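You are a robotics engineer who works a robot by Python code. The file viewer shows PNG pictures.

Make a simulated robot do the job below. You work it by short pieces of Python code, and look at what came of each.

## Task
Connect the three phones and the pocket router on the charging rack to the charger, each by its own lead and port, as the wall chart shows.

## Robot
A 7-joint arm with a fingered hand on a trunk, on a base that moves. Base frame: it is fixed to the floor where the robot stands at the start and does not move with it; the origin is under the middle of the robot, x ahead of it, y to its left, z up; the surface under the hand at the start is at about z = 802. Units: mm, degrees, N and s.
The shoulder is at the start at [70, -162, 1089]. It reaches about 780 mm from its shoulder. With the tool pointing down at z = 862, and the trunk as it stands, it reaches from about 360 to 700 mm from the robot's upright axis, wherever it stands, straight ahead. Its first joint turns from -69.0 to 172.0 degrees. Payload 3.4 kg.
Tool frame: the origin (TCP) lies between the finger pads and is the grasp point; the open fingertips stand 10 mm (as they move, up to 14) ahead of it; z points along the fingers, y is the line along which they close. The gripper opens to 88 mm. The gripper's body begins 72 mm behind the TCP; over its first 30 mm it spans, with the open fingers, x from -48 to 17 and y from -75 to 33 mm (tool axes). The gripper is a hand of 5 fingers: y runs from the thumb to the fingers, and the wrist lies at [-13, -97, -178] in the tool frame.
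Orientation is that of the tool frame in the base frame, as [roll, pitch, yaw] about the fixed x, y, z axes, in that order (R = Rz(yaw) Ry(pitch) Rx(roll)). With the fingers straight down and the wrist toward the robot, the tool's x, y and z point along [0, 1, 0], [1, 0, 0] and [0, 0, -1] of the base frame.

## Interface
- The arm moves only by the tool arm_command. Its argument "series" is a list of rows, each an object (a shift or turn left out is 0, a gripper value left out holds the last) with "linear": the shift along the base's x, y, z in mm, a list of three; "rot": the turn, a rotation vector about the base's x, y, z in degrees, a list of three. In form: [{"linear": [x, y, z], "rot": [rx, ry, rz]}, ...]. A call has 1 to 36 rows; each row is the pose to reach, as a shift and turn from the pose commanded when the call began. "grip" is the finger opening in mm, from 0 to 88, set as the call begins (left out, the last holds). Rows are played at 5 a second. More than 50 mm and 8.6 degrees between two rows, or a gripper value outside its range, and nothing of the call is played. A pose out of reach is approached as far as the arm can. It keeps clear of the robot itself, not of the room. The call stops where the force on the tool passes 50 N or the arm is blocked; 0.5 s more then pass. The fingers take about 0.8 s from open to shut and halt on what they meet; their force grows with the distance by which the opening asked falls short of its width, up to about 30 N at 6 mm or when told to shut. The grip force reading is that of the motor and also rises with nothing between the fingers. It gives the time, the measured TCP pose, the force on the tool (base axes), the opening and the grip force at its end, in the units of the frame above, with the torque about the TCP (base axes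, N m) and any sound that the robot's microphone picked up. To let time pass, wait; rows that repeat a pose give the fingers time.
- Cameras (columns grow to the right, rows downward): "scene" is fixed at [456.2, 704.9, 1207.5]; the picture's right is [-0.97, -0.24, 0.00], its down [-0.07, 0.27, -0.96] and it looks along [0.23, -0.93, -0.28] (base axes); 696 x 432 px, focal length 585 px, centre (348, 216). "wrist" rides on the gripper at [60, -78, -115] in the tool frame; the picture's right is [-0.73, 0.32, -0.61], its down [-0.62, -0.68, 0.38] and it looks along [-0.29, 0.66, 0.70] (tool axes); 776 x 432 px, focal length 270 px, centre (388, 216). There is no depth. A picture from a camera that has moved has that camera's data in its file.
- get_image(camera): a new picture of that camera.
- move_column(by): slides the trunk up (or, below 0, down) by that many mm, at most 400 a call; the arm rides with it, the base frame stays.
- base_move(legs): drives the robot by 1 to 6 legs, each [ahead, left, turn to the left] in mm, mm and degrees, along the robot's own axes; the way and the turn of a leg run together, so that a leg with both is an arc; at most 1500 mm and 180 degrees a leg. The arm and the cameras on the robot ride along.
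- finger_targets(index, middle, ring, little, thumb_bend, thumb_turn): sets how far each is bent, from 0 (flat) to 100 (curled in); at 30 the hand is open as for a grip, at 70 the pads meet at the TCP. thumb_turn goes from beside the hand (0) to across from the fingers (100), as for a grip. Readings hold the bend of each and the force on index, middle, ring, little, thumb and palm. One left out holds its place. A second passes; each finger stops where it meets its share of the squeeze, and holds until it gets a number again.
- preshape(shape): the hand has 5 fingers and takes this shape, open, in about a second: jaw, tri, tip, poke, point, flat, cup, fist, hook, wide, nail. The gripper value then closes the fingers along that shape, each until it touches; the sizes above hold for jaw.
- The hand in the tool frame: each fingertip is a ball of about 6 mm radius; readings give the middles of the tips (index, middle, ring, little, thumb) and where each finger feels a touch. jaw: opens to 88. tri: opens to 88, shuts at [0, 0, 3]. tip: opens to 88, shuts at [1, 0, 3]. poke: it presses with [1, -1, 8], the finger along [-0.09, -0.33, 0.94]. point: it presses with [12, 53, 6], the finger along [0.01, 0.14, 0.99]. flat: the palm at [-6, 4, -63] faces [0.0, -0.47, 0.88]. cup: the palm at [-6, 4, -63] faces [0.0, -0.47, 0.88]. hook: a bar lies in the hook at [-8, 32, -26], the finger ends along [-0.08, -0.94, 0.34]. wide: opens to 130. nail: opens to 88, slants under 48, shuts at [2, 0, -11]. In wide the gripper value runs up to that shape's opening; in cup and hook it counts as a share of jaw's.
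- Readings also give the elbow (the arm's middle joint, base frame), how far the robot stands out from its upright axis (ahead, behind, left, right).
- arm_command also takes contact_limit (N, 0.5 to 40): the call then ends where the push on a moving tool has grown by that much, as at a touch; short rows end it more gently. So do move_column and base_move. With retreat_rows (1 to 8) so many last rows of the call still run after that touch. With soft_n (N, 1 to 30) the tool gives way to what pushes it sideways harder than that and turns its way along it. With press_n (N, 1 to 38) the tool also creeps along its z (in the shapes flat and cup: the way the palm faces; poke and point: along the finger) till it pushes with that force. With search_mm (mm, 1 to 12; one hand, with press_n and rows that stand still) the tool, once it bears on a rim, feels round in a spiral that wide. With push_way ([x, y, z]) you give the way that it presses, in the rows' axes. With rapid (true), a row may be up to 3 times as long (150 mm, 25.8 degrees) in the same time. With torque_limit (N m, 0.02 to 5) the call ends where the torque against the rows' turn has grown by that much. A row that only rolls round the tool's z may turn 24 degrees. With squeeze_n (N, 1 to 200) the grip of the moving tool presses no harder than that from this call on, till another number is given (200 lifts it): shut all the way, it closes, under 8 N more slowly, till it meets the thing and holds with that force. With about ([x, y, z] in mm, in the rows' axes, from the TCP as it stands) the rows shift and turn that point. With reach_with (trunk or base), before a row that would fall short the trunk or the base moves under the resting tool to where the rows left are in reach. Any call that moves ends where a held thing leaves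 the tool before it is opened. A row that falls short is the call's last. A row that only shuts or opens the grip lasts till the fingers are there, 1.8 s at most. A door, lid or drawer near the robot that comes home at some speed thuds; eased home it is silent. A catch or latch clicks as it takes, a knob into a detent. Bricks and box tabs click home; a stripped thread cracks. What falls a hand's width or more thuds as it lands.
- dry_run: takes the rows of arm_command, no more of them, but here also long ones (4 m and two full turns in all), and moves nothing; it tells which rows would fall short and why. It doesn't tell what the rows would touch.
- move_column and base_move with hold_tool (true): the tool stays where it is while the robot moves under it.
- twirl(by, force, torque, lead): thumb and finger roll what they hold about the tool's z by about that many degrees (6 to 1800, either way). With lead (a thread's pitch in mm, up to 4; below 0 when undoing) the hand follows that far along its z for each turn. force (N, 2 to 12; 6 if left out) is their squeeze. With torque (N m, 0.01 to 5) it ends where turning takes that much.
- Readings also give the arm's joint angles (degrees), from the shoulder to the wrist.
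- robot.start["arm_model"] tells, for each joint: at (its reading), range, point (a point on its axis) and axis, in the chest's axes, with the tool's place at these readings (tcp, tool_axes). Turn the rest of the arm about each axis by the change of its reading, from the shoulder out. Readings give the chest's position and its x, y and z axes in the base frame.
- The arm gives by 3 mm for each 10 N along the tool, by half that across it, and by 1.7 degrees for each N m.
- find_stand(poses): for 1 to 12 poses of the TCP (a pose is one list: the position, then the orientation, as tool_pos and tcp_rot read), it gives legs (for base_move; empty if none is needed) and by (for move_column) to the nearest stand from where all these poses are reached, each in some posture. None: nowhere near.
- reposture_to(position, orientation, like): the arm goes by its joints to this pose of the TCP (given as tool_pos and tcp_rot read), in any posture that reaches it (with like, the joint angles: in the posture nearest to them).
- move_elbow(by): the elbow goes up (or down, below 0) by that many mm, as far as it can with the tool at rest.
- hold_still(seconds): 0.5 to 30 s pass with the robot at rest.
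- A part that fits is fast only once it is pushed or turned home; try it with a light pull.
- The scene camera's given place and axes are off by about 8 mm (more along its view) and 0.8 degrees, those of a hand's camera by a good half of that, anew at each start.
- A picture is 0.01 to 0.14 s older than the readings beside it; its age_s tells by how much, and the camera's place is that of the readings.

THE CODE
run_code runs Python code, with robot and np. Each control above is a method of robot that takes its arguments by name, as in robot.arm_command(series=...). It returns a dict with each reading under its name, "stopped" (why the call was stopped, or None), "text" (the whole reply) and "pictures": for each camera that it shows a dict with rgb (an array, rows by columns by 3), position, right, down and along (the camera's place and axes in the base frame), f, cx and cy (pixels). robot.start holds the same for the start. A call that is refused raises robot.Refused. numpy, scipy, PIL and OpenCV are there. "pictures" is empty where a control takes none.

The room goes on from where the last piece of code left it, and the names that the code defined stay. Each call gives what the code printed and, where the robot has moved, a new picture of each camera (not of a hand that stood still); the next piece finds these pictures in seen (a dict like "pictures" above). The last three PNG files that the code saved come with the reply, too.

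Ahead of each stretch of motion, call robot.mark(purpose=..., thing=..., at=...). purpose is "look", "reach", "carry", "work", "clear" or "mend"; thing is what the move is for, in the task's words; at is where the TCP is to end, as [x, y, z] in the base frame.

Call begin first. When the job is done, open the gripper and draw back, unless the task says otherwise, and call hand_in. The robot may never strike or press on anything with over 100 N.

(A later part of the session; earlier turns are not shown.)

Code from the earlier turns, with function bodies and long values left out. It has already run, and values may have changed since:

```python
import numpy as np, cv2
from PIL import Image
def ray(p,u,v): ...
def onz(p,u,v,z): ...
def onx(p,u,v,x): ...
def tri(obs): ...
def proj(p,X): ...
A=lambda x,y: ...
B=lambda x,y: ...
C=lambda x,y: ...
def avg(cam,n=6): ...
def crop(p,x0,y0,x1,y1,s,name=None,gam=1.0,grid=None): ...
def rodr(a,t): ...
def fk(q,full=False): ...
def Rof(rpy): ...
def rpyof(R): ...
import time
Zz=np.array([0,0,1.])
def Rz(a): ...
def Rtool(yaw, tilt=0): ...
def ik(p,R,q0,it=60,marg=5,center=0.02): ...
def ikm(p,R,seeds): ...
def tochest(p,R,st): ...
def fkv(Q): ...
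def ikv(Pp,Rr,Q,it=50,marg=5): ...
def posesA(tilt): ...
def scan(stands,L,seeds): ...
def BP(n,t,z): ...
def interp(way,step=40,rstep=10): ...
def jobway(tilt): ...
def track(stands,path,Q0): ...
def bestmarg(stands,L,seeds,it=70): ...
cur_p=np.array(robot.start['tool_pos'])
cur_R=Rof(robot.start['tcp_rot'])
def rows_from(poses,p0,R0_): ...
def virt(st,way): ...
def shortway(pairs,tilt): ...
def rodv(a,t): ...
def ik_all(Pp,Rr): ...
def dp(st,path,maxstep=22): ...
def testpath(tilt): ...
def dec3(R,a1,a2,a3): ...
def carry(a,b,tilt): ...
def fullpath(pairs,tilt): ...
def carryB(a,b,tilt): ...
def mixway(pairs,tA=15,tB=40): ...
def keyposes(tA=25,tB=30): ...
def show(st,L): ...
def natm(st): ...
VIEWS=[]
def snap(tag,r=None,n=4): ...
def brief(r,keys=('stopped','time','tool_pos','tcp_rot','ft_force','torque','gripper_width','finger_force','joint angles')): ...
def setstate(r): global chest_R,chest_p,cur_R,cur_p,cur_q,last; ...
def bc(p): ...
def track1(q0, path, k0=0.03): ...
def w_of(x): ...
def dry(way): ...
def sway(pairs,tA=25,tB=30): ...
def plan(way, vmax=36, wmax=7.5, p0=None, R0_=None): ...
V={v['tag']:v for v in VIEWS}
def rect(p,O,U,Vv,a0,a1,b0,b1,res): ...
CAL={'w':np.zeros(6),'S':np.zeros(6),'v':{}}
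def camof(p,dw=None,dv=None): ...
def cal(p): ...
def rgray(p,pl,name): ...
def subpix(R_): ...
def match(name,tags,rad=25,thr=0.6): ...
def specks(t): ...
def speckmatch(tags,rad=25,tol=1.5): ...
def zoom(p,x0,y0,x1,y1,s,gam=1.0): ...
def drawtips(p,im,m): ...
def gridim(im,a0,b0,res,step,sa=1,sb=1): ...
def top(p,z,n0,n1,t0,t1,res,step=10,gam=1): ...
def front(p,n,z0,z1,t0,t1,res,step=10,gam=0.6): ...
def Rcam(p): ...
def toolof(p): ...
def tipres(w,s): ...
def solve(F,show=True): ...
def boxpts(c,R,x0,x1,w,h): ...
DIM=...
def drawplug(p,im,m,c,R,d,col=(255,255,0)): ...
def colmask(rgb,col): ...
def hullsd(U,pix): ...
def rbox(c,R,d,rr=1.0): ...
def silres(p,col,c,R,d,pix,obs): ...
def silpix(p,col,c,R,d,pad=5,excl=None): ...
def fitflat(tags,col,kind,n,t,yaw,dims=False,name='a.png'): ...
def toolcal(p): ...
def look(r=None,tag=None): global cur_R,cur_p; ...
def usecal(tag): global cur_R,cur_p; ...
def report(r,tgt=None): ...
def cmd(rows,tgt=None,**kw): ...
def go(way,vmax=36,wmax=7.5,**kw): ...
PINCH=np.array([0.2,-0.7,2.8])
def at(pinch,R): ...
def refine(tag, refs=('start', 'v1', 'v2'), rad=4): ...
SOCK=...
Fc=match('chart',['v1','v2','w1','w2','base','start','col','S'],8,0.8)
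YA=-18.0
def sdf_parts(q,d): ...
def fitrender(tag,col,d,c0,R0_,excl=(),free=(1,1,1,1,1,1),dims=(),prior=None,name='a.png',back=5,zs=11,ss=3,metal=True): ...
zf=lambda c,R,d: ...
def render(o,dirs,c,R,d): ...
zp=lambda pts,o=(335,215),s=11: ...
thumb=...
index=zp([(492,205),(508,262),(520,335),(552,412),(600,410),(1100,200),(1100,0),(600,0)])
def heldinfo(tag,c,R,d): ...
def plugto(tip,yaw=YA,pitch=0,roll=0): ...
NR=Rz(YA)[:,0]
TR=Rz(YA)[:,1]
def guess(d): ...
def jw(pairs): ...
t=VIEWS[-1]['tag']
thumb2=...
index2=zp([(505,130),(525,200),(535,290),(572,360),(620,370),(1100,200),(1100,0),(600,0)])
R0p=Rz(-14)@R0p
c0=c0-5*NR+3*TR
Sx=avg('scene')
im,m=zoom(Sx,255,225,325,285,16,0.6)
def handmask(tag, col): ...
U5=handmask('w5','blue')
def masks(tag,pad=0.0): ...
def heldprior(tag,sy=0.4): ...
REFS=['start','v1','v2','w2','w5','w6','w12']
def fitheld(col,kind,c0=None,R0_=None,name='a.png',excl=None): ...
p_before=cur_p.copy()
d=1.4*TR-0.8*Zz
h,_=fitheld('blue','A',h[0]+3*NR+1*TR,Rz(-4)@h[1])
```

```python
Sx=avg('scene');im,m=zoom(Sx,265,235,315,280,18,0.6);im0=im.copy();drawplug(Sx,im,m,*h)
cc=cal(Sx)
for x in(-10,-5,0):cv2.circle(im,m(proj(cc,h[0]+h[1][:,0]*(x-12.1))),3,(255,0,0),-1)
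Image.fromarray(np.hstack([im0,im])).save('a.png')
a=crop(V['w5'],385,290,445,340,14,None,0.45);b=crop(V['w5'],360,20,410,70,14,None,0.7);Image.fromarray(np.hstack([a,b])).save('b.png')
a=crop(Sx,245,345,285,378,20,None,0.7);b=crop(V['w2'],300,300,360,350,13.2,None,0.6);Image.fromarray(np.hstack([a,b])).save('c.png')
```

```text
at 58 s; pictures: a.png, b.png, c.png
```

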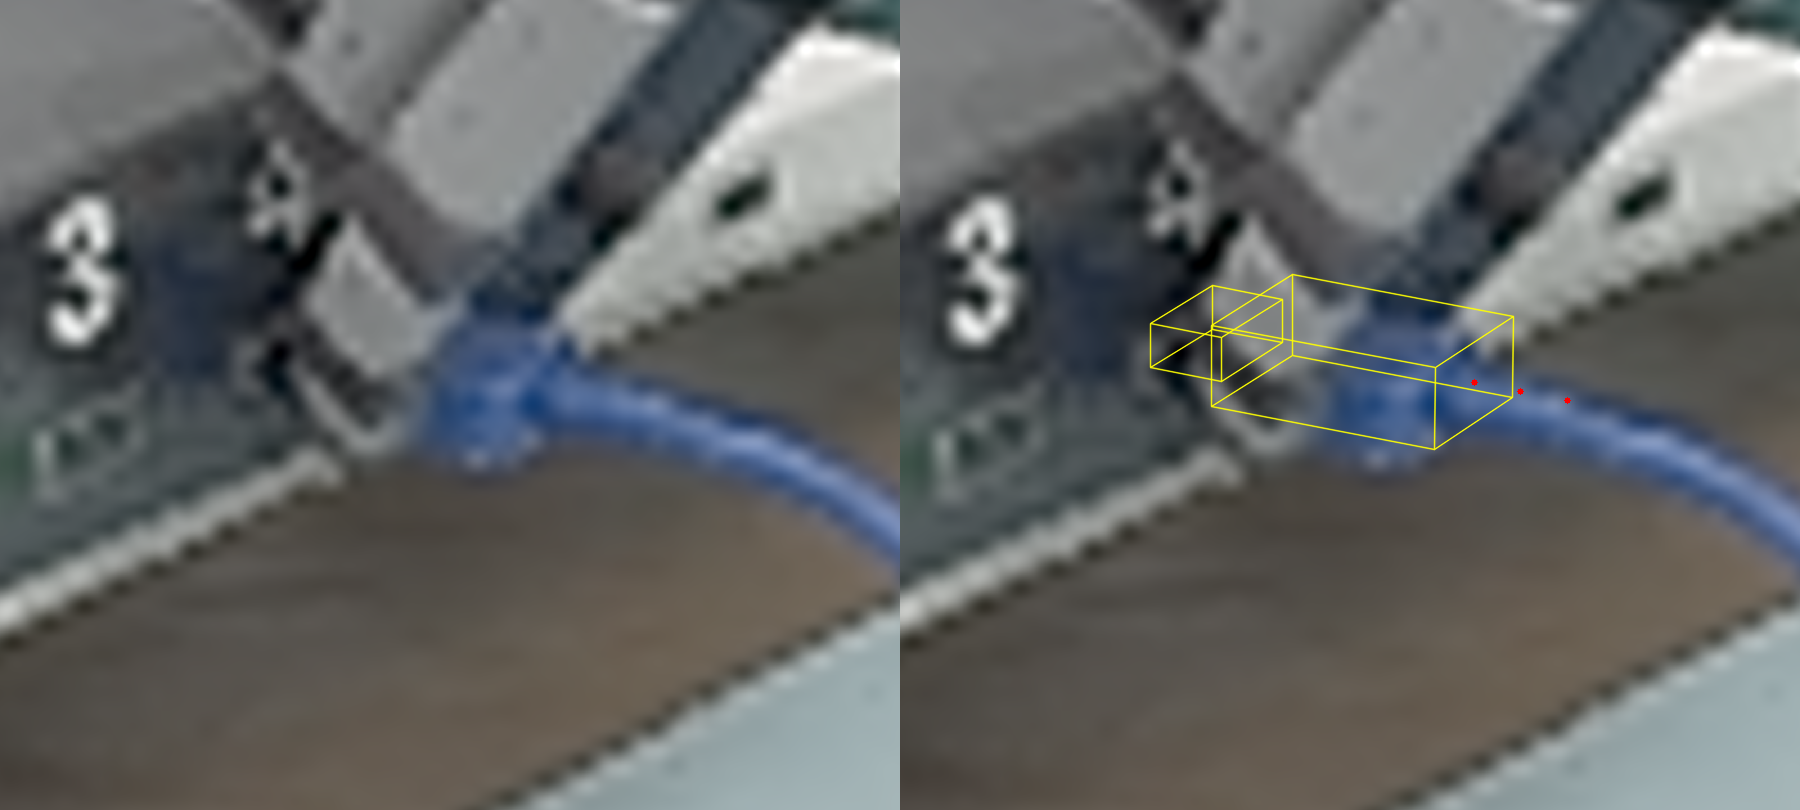

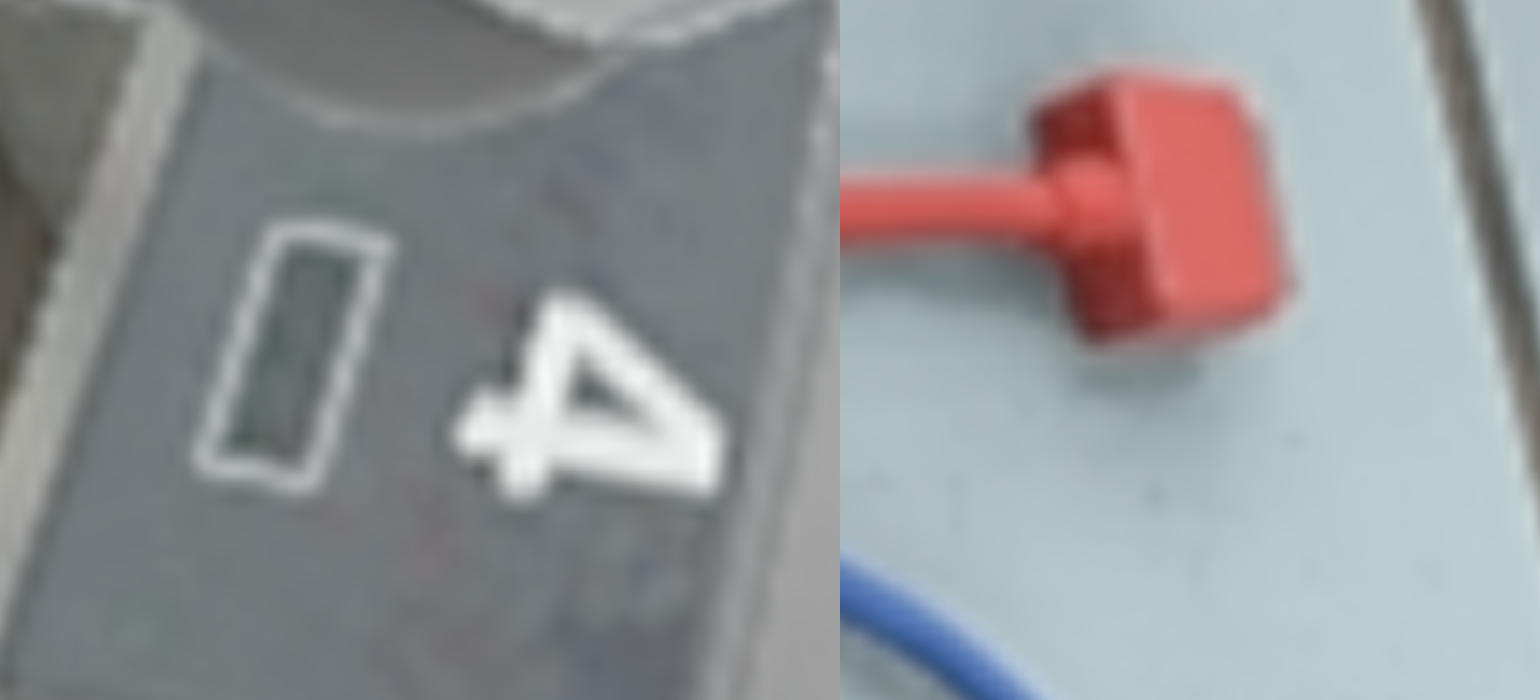

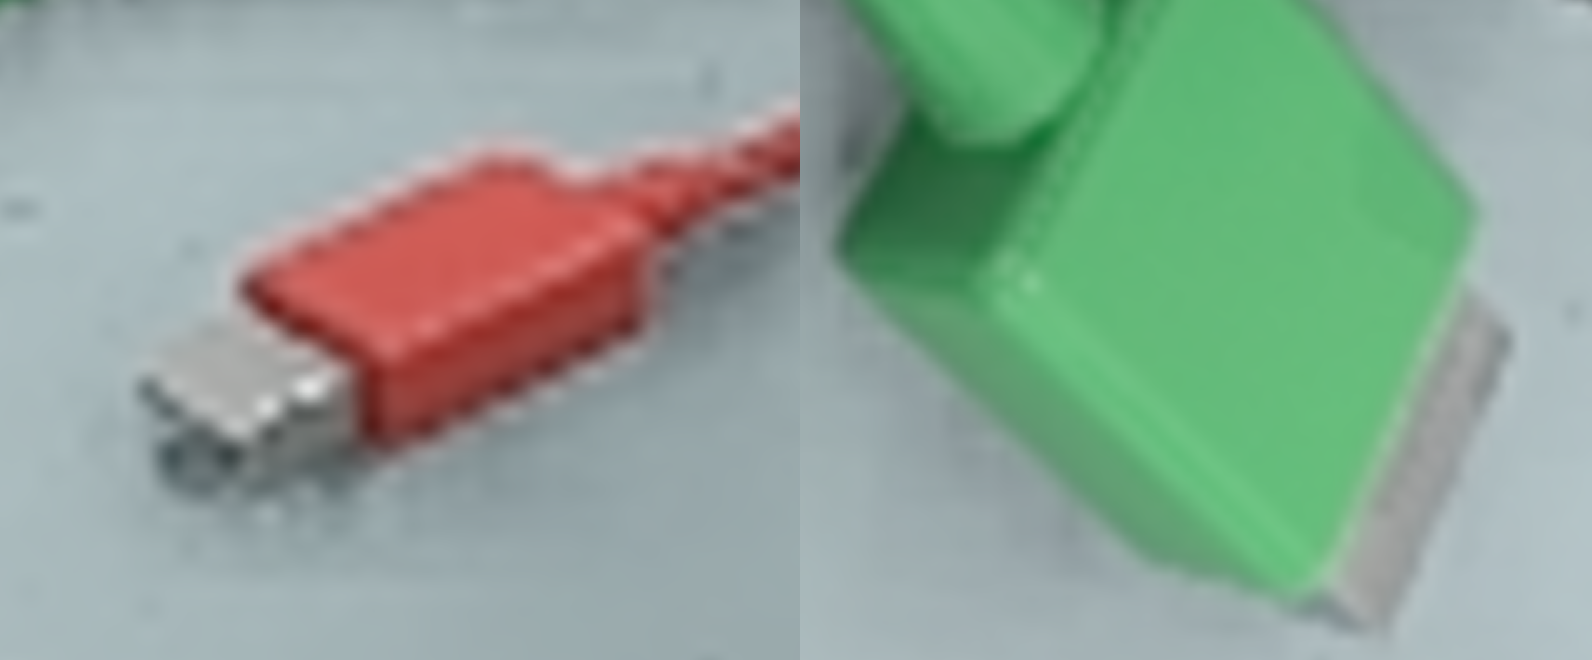

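```python
def chain(pairs,rad=3,tol=0.9):
    out=[]
    for a,b in pairs: out+=speckmatch([a,b],rad,tol)
    return out
prs=[('start','S'),('start','v1'),('v1','S'),('base','col'),('start','col'),('v1','v2'),('start','v2'),('base','S'),('v2','w1'),('v2','w2'),('w1','w2'),('w2','w4'),('v2','w4'),('v1','w5'),('v2','w5'),('w1','w5'),('start','w5')]
for x in('w6','w9','w11','w12','w13','w14','w15'):prs+=[(x,'v1'),(x,'v2'),(x,'w2'),(x,'start')]
Fs=chain(prs);print(len(Fs))
def solve2(F,**k):
    return solve(F,**k)
_tipres=tipres
def tipres(w,s):
    tp,tR=toolof(V['w2']);e=CAL['v']['w2']
    return np.r_[_tipres(w,s)]
SVP=(0.7,0.07);MATZ=(802,3.0)
t0=time.time();_=solve(Fs+Fc);print(time.time()-t0)
print('pinch height at touch',(lambda a:(a[0]+a[1]@PINCH)[2]-CAL['mat'][0])(toolcal(V['w2'])))
for v in VIEWS: print(v['tag'],end=' ')
```

```text
2164
w [  2.71   4.47 -12.09  -0.27  -0.01  -0.2 ] [0.26 0.22 0.3  0.05 0.02 0.03]
S [-4.1  -3.73  6.11 -0.15 -0.41 -0.46] [0.99 0.64 0.83 0.03 0.06 0.03]
mat 802.74 0.37 chart [1051.44   -0.26]
tips [-0.4  1.   1.   0.3  0.2  0.4  0.8 -4.5  0.3 -0.4 -2.  -0.2  0.2 -0.3  0.2 -0. ]
  S 267 0.05 None
  base 55 0.1 [-0.54 -0.22 -0.02 -0.04  0.03 -0.01]
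  col 112 0.08 [-0.08 -0.03  0.14  0.01  0.01 -0.01]
  start 357 0.12 [-0.83  1.01  0.18  0.01 -0.01  0.08]
  v1 579 0.14 [ 0.45 -1.41 -0.19  0.05 -0.   -0.06]
  v2 830 0.08 [-0.19  0.49 -0.31 -0.04 -0.01 -0.04]
  w1 291 0.07 [-0.51  0.33  0.74  0.04  0.02 -0.01]
  w11 156 0.09 [ 0.85 -0.97  0.11 -0.02 -0.01  0.04]
  w12 163 0.08 [-1.   -0.73 -0.4   0.01  0.05 -0.01]
  w13 153 0.1 [ 0.13 -0.3  -0.03  0.    0.01  0.01]
  w14 159 0.09 [ 1.13 -0.27 -0.89  0.02 -0.03  0.01]
  w15 159 0.09 [ 0.21 -0.36  1.09  0.04 -0.01 -0.04]
  w2 705 0.07 [ 0.6   0.89 -0.36 -0.11  0.   -0.05]
  w4 243 0.11 [ 0.09  0.57 -0.11  0.02 -0.02  0.09]
  w5 221 0.09 [ 0.8   0.41  0.49  0.1  -0.02  0.02]
  w6 183 0.09 [-0.39  0.15  0.57 -0.05  0.01  0.01]
  w9 157 0.09 [-0.03  0.4  -0.96 -0.09  0.03 -0.04]
8.955571413040161
pinch height at touch 7.752423239736572
start base col v1 v2 w1 w2 w3 w4 w5 w6 w7 w8 w9 w10 w11 w12 w13 w14 w15
at 58 s; pictures: none, as the robot has not moved
```

```python
usecal('w15');REFS=['start','v1','v2','w2','w5','w6','w12','w15']
p_before=cur_p.copy();d=1.8*TR-1.0*NR
r=cmd(rows_from([(cur_p+d*k/3,cur_R) for k in range(1,4)],cur_p,cur_R),contact_limit=8)
h,_=fitheld('blue','A',h[0]+1*NR+2*TR,Rz(-6)@h[1]);print('moved',bc(cur_p-p_before))
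Sx=avg('scene');im,m=zoom(Sx,265,235,315,280,18,0.6);im0=im.copy();drawplug(Sx,im,m,*h);Image.fromarray(np.hstack([im0,im])).save('b.png')
```

```text
w16 bench [818.4  55.2 858.6] F [-11.3  -4.5   1.7] T [ 0.02  0.07 -0.04] w 14.0 ff 30.5 [24.7, 0.0, 0.0, 0.0, 28.0, 0.1] stop None t 59.4 q [-25  55   3  47 -36  48  28]
    fingertips: [[0.6, 12.6, 2.1], [-7.3, -2.1, -48.6], [-21.7, -3.1, -56.2], [-30.7, -3.5, -59.8], [0.1, -9.3, 2.1]]
    touch: [[0.9, 10.4, 2.3], -, -, -, [0.3, -6.2, 1.7]]
    joints allow a turn about the tool's z of: [320.0, -190.0]
w16 781 specks [0.33 0.36 0.48] [-0.05 -0.01 -0.03]
w16 fit [-0.59 -0.02 -0.13  2.71  1.18  4.68] sd [0.23 0.22 0.19 0.68 0.38 0.43] cost 1009 1080
finger balls in plug axes [ 4.5 11.4  0.5] [  3.4 -10.4   1.4]
roll,pitch(+nose down),yaw vs rack [ 3.  -0.6  7.7] tip [835.3  58.9 856.3]
moved [ 1.37  1.41 -0.07]
at 59 s; pictures: scene, wrist, a.png, b.png
```

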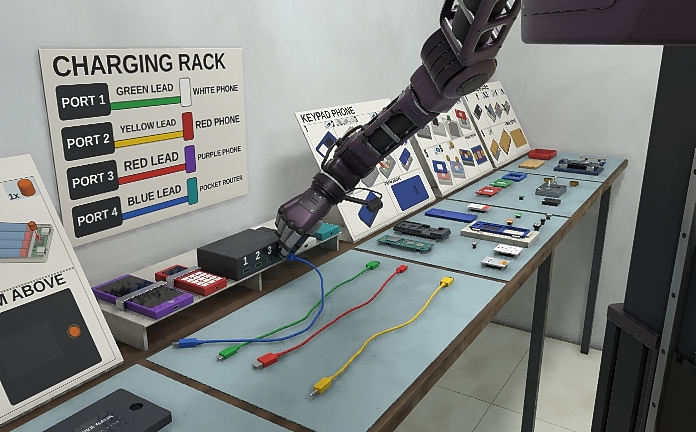

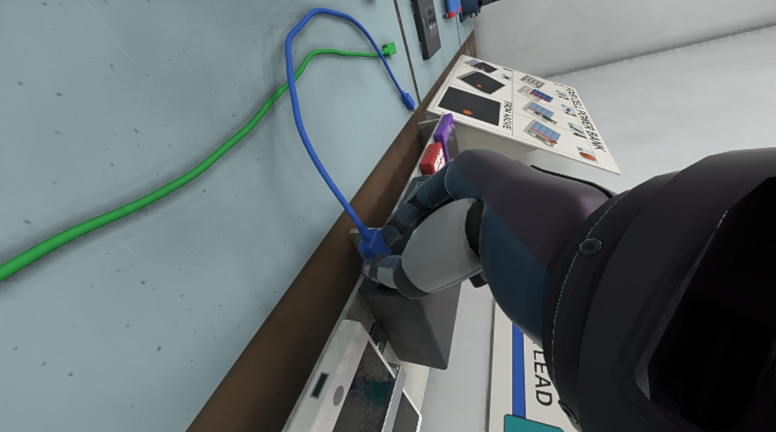

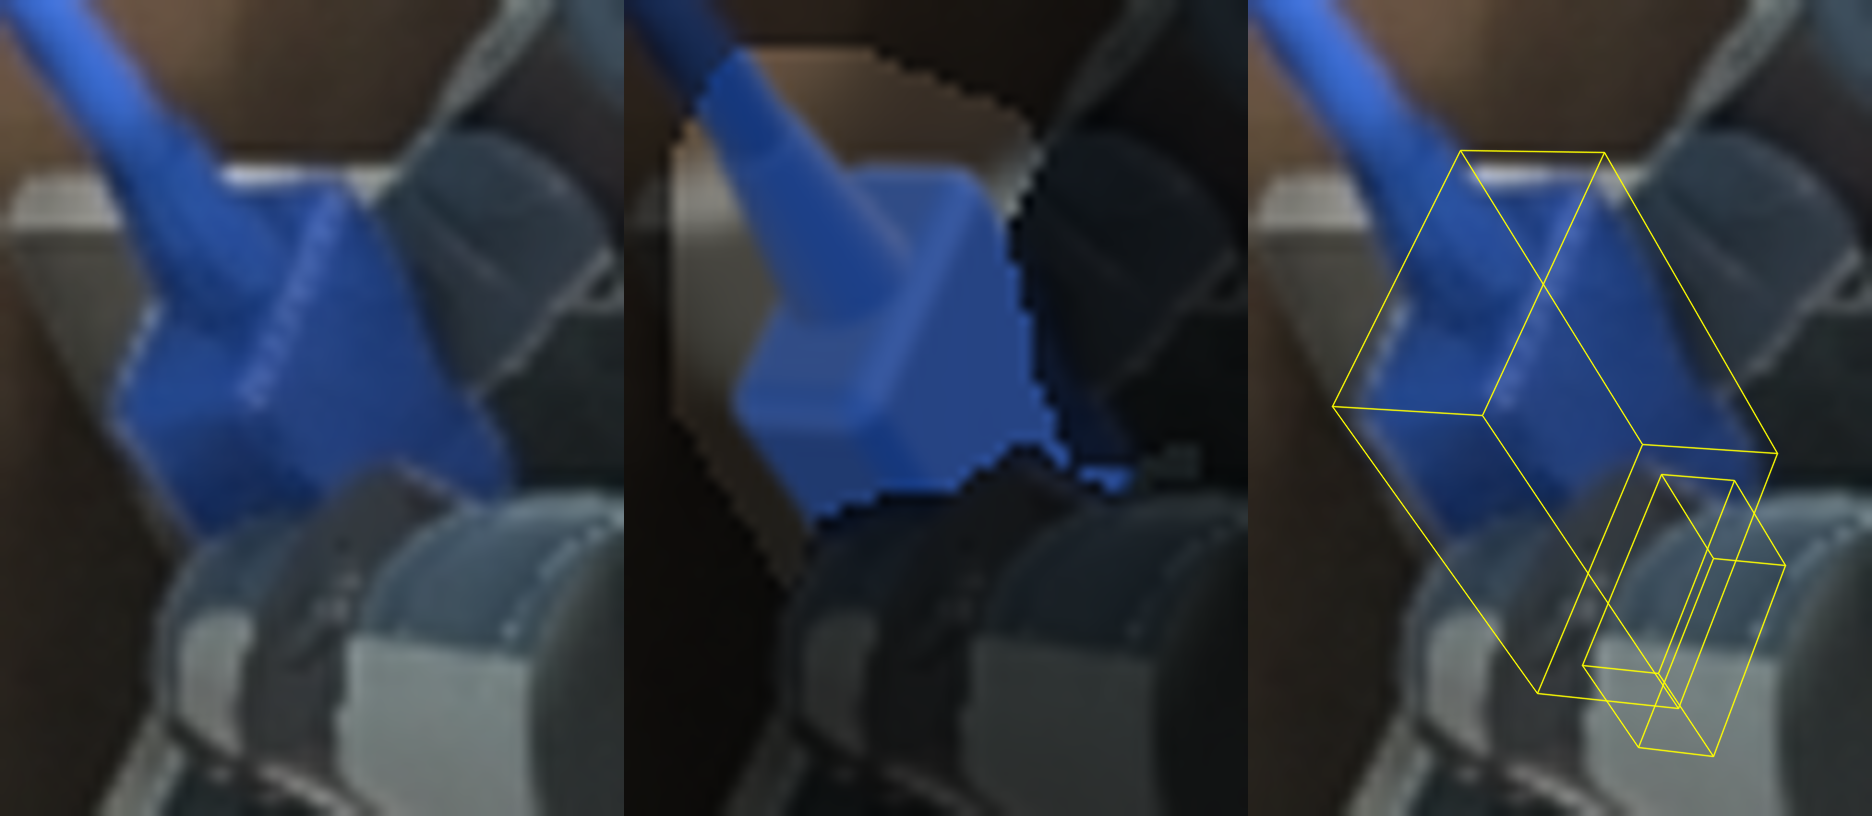

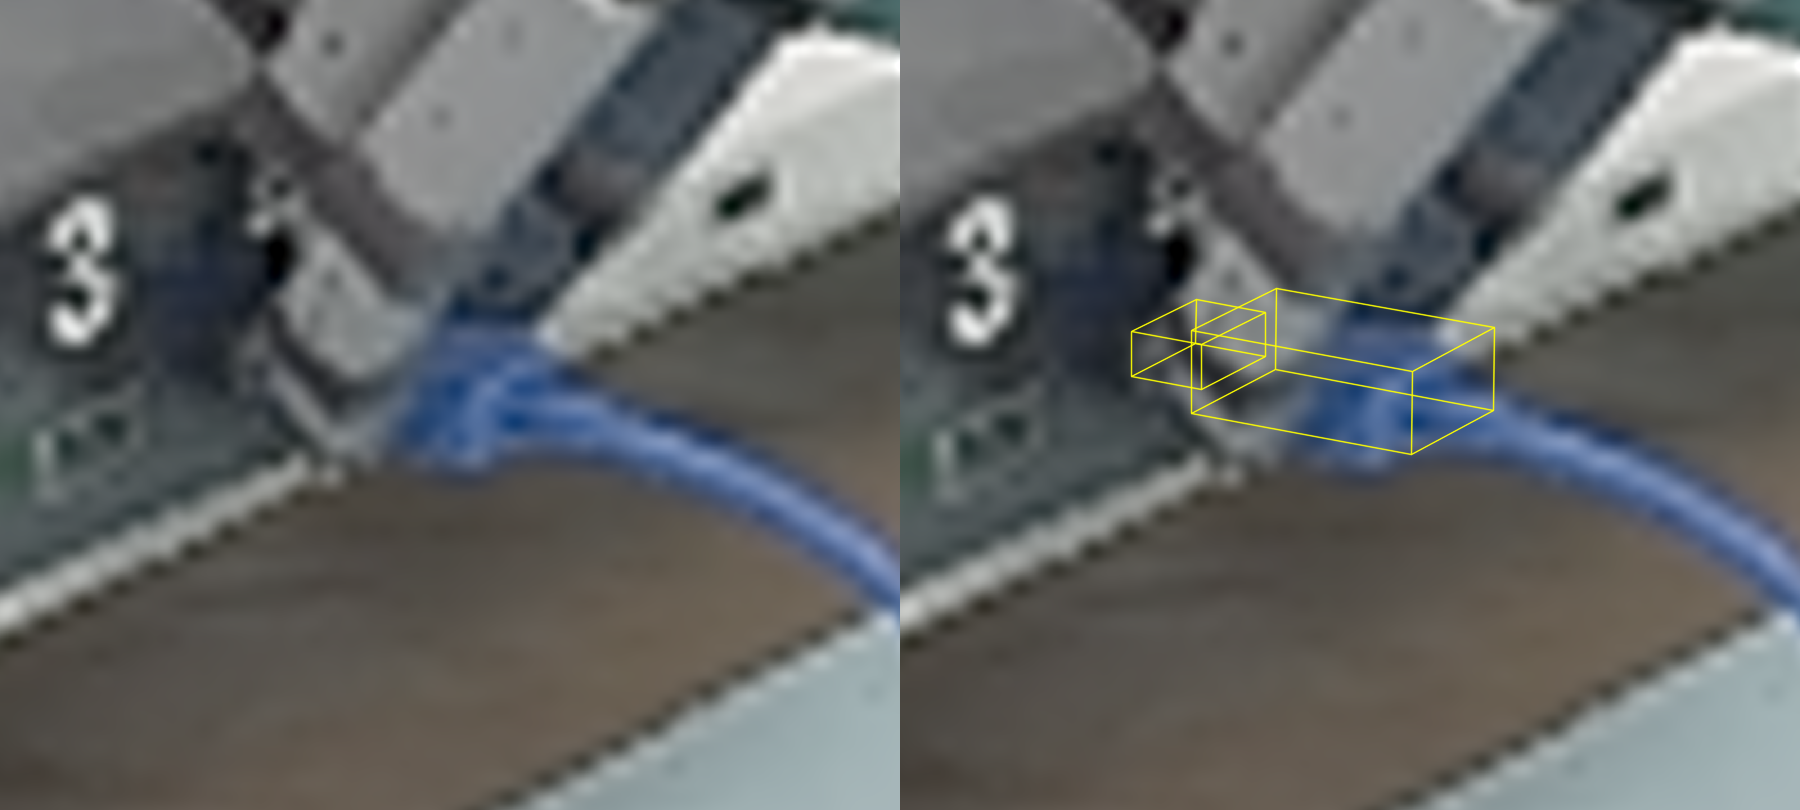

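```python
p_before=cur_p.copy();d=-0.8*TR
r=cmd(rows_from([(cur_p+d*min(1,k/2)-1.0*k*NR,cur_R) for k in range(1,6)]+[(cur_p+d-5*NR,cur_R)],cur_p,cur_R))
h,_=fitheld('blue','A',h[0],h[1]);print('moved',bc(cur_p-p_before))
Sx=avg('scene');im,m=zoom(Sx,265,235,315,280,18,0.6);im0=im.copy();drawplug(Sx,im,m,*h);Image.fromarray(np.hstack([im0,im])).save('b.png')
```

```text
w17 bench [818.3  55.4 858.6] F [-2.5 -2.6  0.5] T [ 0.04 -0.02 -0.01] w 13.7 ff 29.9 [24.3, 0.0, 0.0, 0.0, 26.8, 0.0] stop None t 60.6 q [-26  54   4  48 -36  48  28]
    fingertips: [[0.6, 12.6, 2.1], [-7.3, -2.1, -48.6], [-21.7, -3.1, -56.2], [-30.7, -3.5, -59.8], [-0.5, -9.2, 1.9]]
    touch: [[1.1, 9.6, 2.0], -, -, -, [0.4, -6.5, 2.4]]
    joints allow a turn about the tool's z of: [320.0, -180.0]
w17 769 specks [-0.43  0.08  0.62] [-0.01  0.08 -0.02]
w17 fit [ 2.82  0.33 -1.1  -4.2  -3.67 -6.26] sd [0.24 0.19 0.23 0.74 0.5  0.47] cost 1074 1069
finger balls in plug axes [-0.4 11.   2.4] [  1.4 -10.8   2.1]
roll,pitch(+nose down),yaw vs rack [-0.9 -4.1  1.4] tip [838.2  57.4 856.5]
moved [-0.94 -0.11 -0.02]
at 61 s; pictures: scene, wrist, a.png, b.png
```

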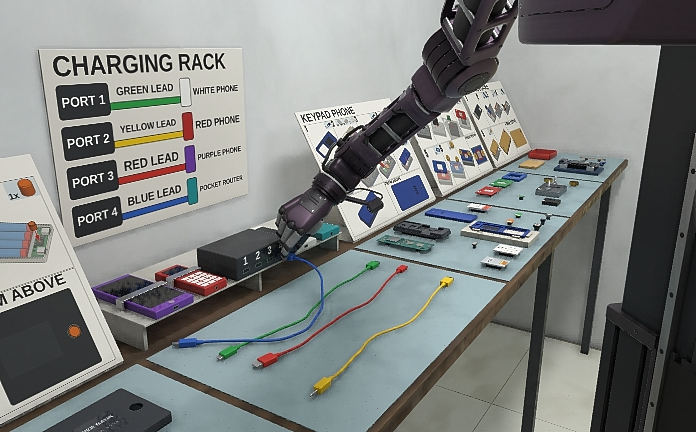

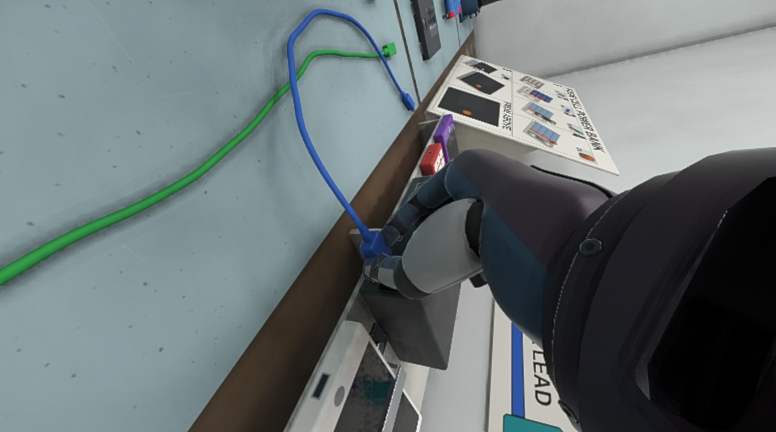

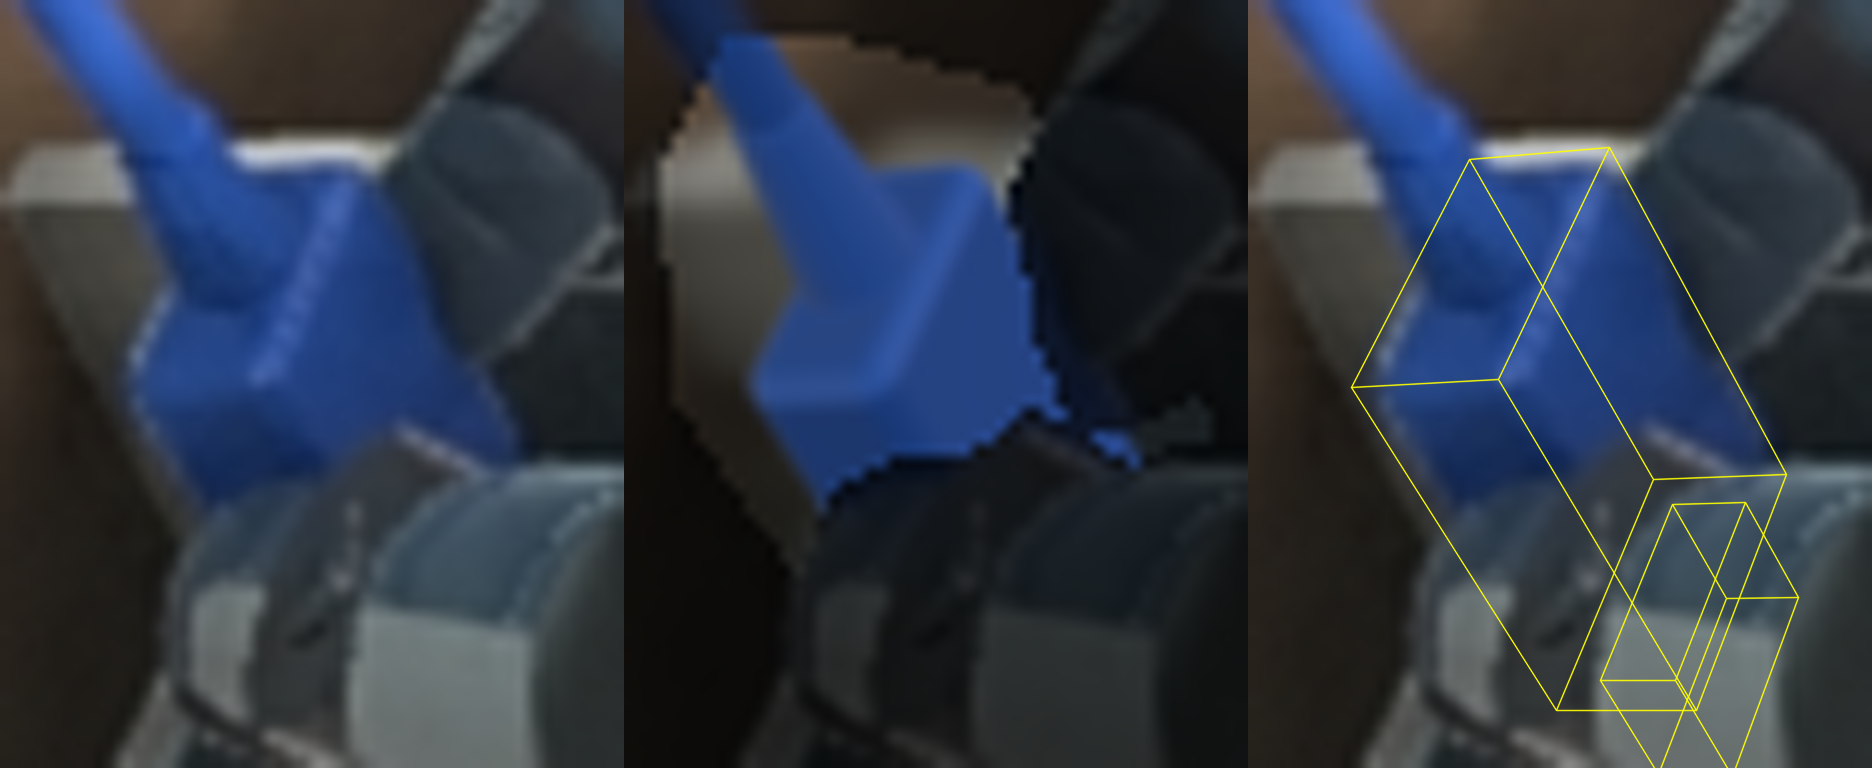

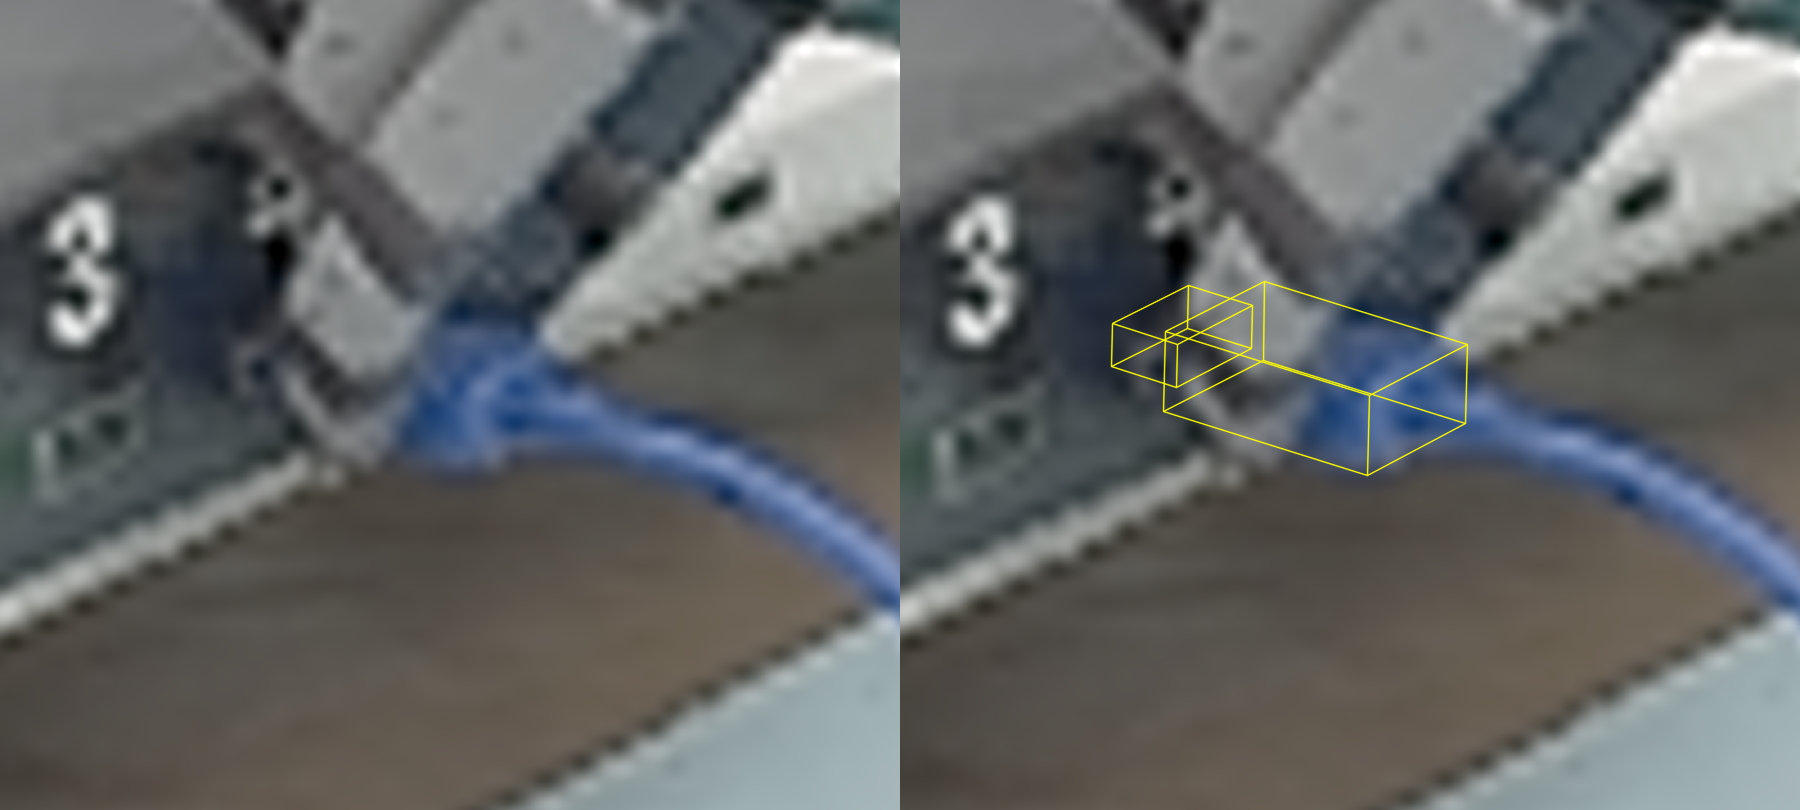

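```python
p_before=cur_p.copy();d=-0.5*TR;w_before=VIEWS[-1]
r=cmd(rows_from([(cur_p+d-1.2*k*NR,cur_R) for k in (1,2,3,3,3)],cur_p,cur_R))
t=VIEWS[-1]['tag'];refine(t,tuple(REFS));usecal(t);print('moved',bc(cur_p-p_before))
Sy=avg('scene');a,m=zoom(Sx,265,235,315,280,18,0.6);b,m=zoom(Sy,265,235,315,280,18,0.6);drawplug(Sx,a,m,*h);drawplug(Sy,b,m,*h);Image.fromarray(np.hstack([a,b])).save('b.png')
a,m=zoom(w_before,335,215,415,305,11,0.7);drawplug(w_before,a,m,*h);b,m=zoom(V[t],335,215,415,305,11,0.7);drawplug(V[t],b,m,*h);Image.fromarray(np.hstack([a,b])).save('a.png')
```

```text
w18 bench [817.5  56.1 858.3] F [ 2.6 -3.5 -0.9] T [-0.02 -0.04 -0.06] w 13.6 ff 30.0 [23.0, 0.0, 0.0, 0.0, 26.4, 0.0] stop None t 61.7 q [-28  54   5  50 -35  46  28]
    mean force: [1.96, -4.14, -0.34]
    fingertips: [[0.6, 12.6, 2.1], [-7.3, -2.1, -48.6], [-21.7, -3.1, -56.2], [-30.7, -3.5, -59.8], [-0.5, -9.2, 1.9]]
    touch: [[1.3, 10.2, 2.0], -, -, -, [-0.8, -6.0, 1.9]]
    joints allow a turn about the tool's z of: [320.0, -180.0]
w18 772 specks [-0.59 -0.55  0.97] [0.11 0.06 0.03]
moved [-1.08  0.31  0.15]
at 62 s; pictures: scene, wrist, b.png, a.png
```

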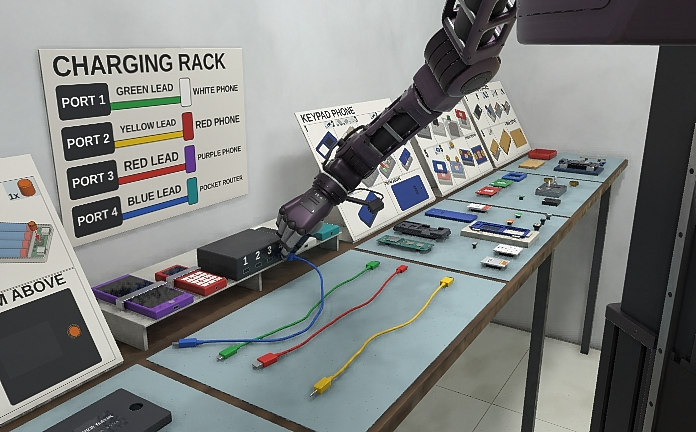

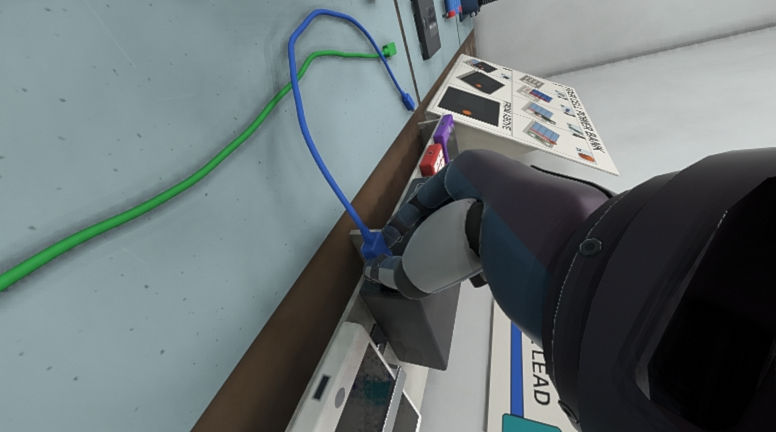

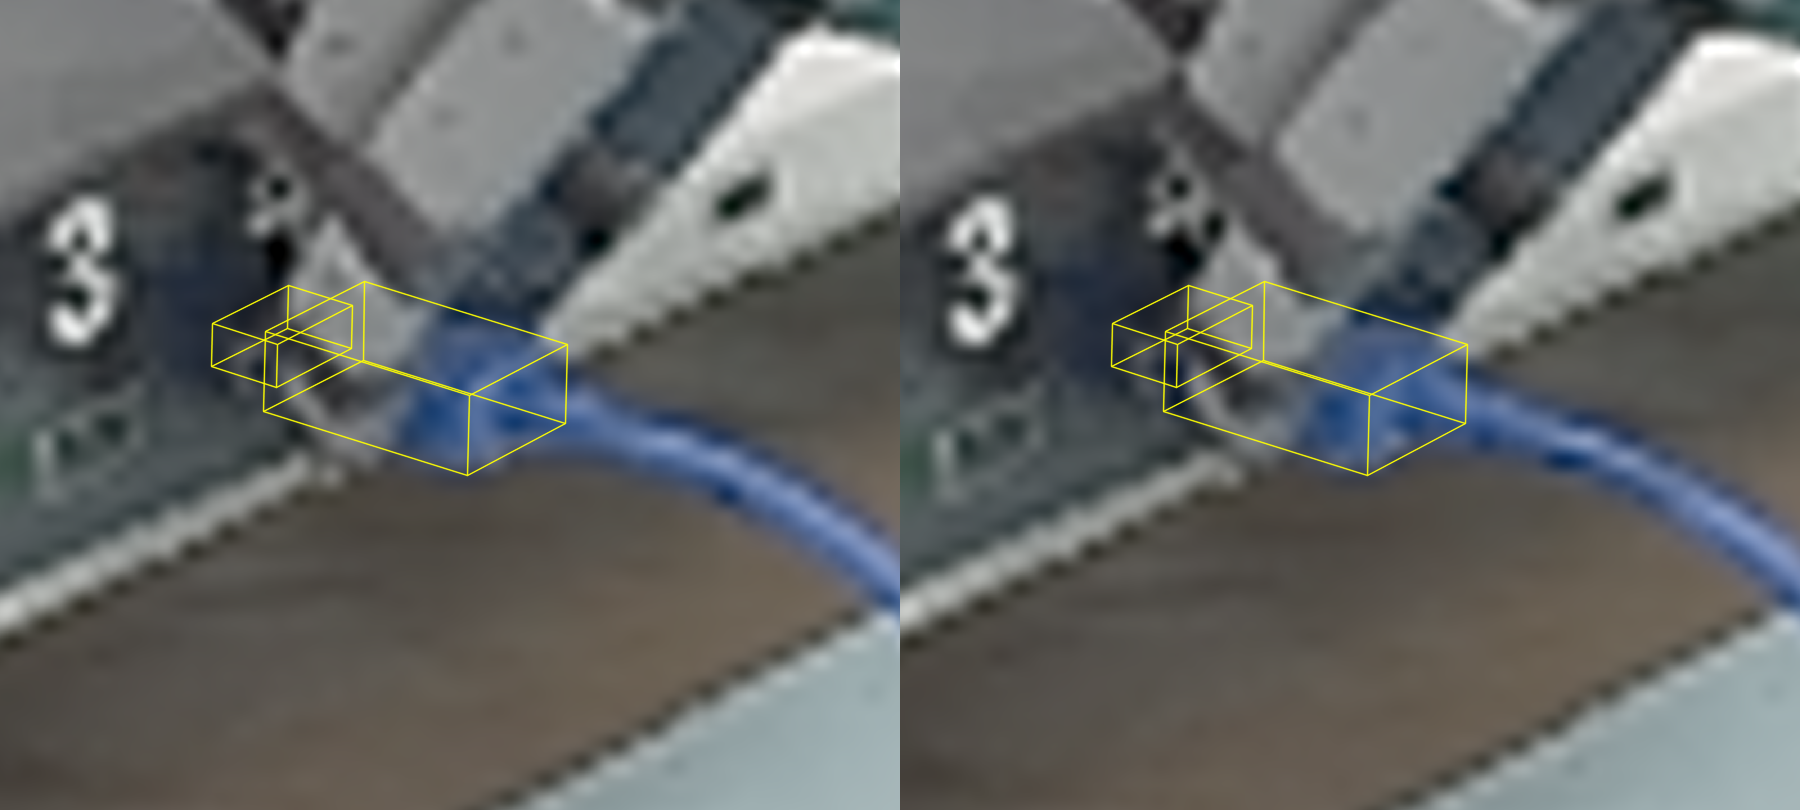

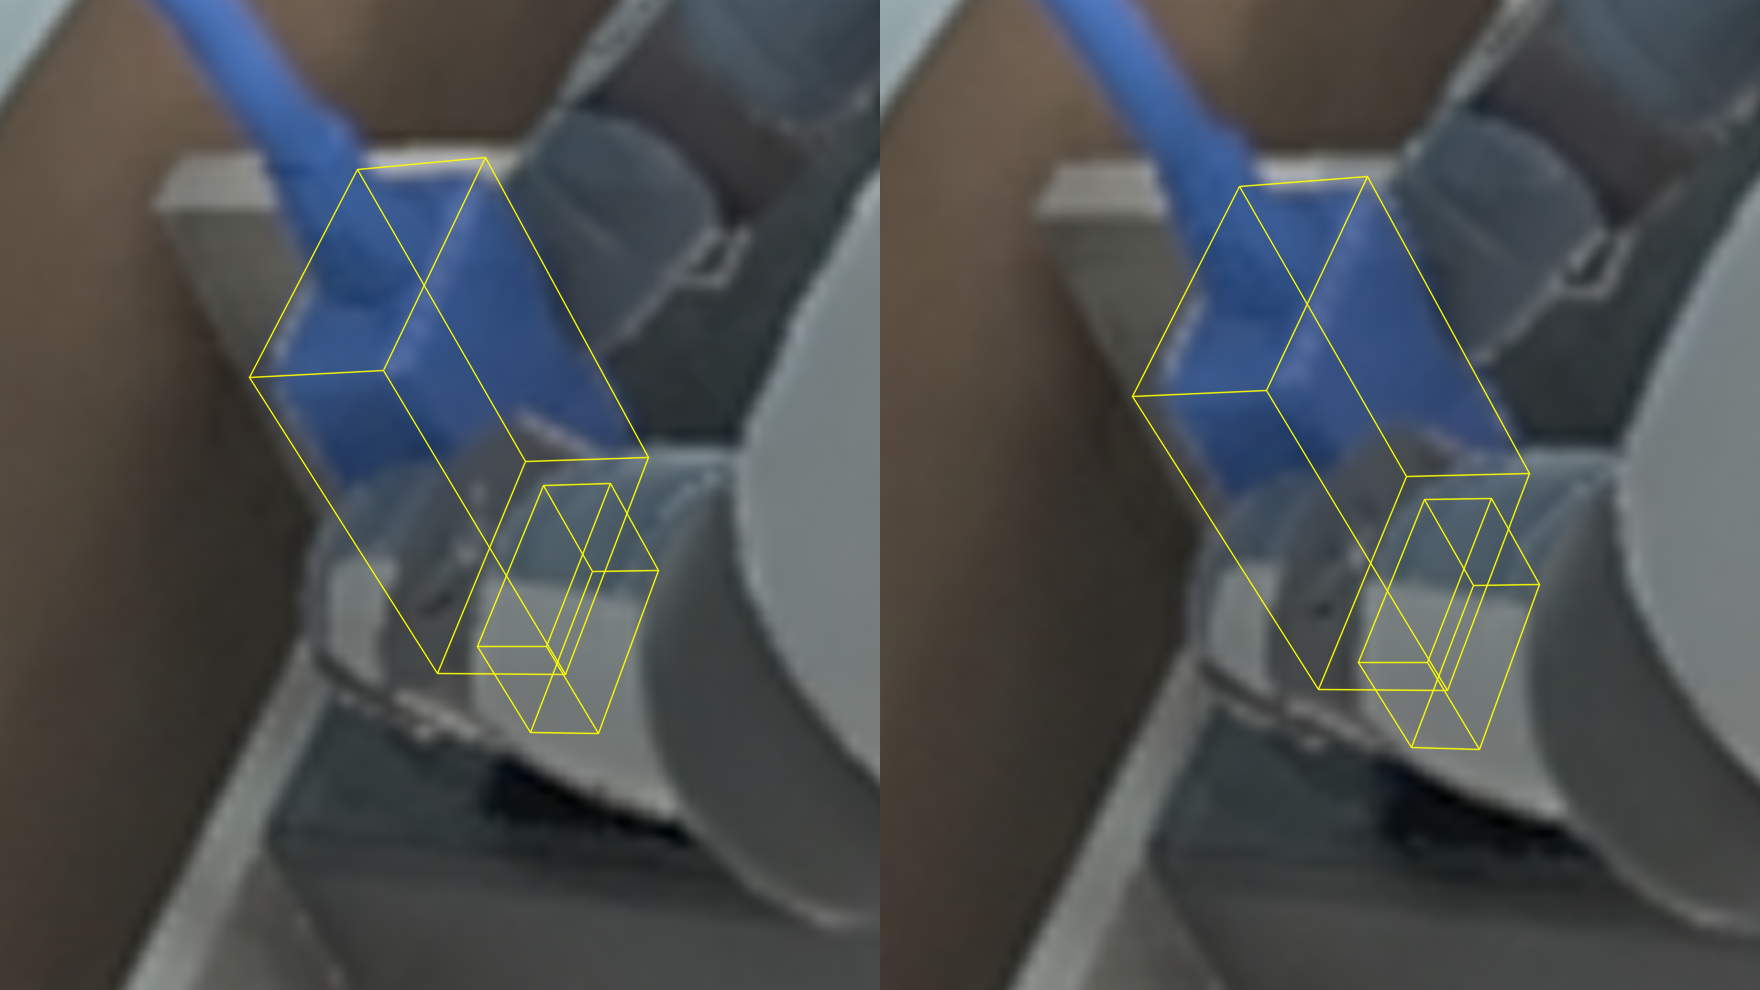

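```python
p0=cur_p-1.5*TR+1.0*NR
robot.mark(purpose='clear',thing='blue lead, port 4',at=[float(x) for x in p0+42*Zz-22*NR])
rows=rows_from([(p0,cur_R),(p0,cur_R),(p0+4*Zz-1*NR,cur_R),(p0+14*Zz-5*NR,cur_R),(p0+30*Zz-14*NR,Rz(-3)@cur_R),(p0+42*Zz-22*NR,Rz(-7)@cur_R)],cur_p,cur_R)
r=cmd(rows,grip=28)
t=VIEWS[-1]['tag'];refine(t,tuple(REFS));usecal(t)
Sx=avg('scene');Rs=Rz(YA)
def seated(sock,d,gap): return BP(*SOCK[sock])-NR*(gap+d['L']/2),Rz(YA),d
hs=seated('p4',DIM['A'],2)
u=proj(cal(V[t]),hs[0]).round();a,m=zoom(V[t],u[0]-40,u[1]-40,u[0]+40,u[1]+40,11,0.6);a0=a.copy();drawplug(V[t],a,m,*hs);Image.fromarray(np.hstack([a0,a])).save('a.png')
a,m=zoom(Sx,265,235,315,280,18,0.6);a0=a.copy();drawplug(Sx,a,m,*hs);Image.fromarray(np.hstack([a0,a])).save('b.png')
```

```text
w19 bench [795.   55.2 901.7] F [ 0.6 -0.3  0.4] T [-0.05  0.02  0.03] w 27.7 ff 0.1 [0.0, 0.0, 0.0, 0.1, 0.1, 0.0] stop None t 64.2 q [-51  57  17  73 -30  30  36]
    fingertips: [[-0.1, 20.1, 3.4], [-6.9, -2.7, -40.3], [-20.5, -6.3, -47.4], [-29.9, -7.7, -52.4], [0.0, -20.9, 2.5]]
    joints allow a turn about the tool's z of: [330.0, -190.0]
w19 796 specks [-0.    0.34 -0.99] [-0.02  0.01 -0.09]
at 64 s; pictures: scene, wrist, a.png, b.png
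```

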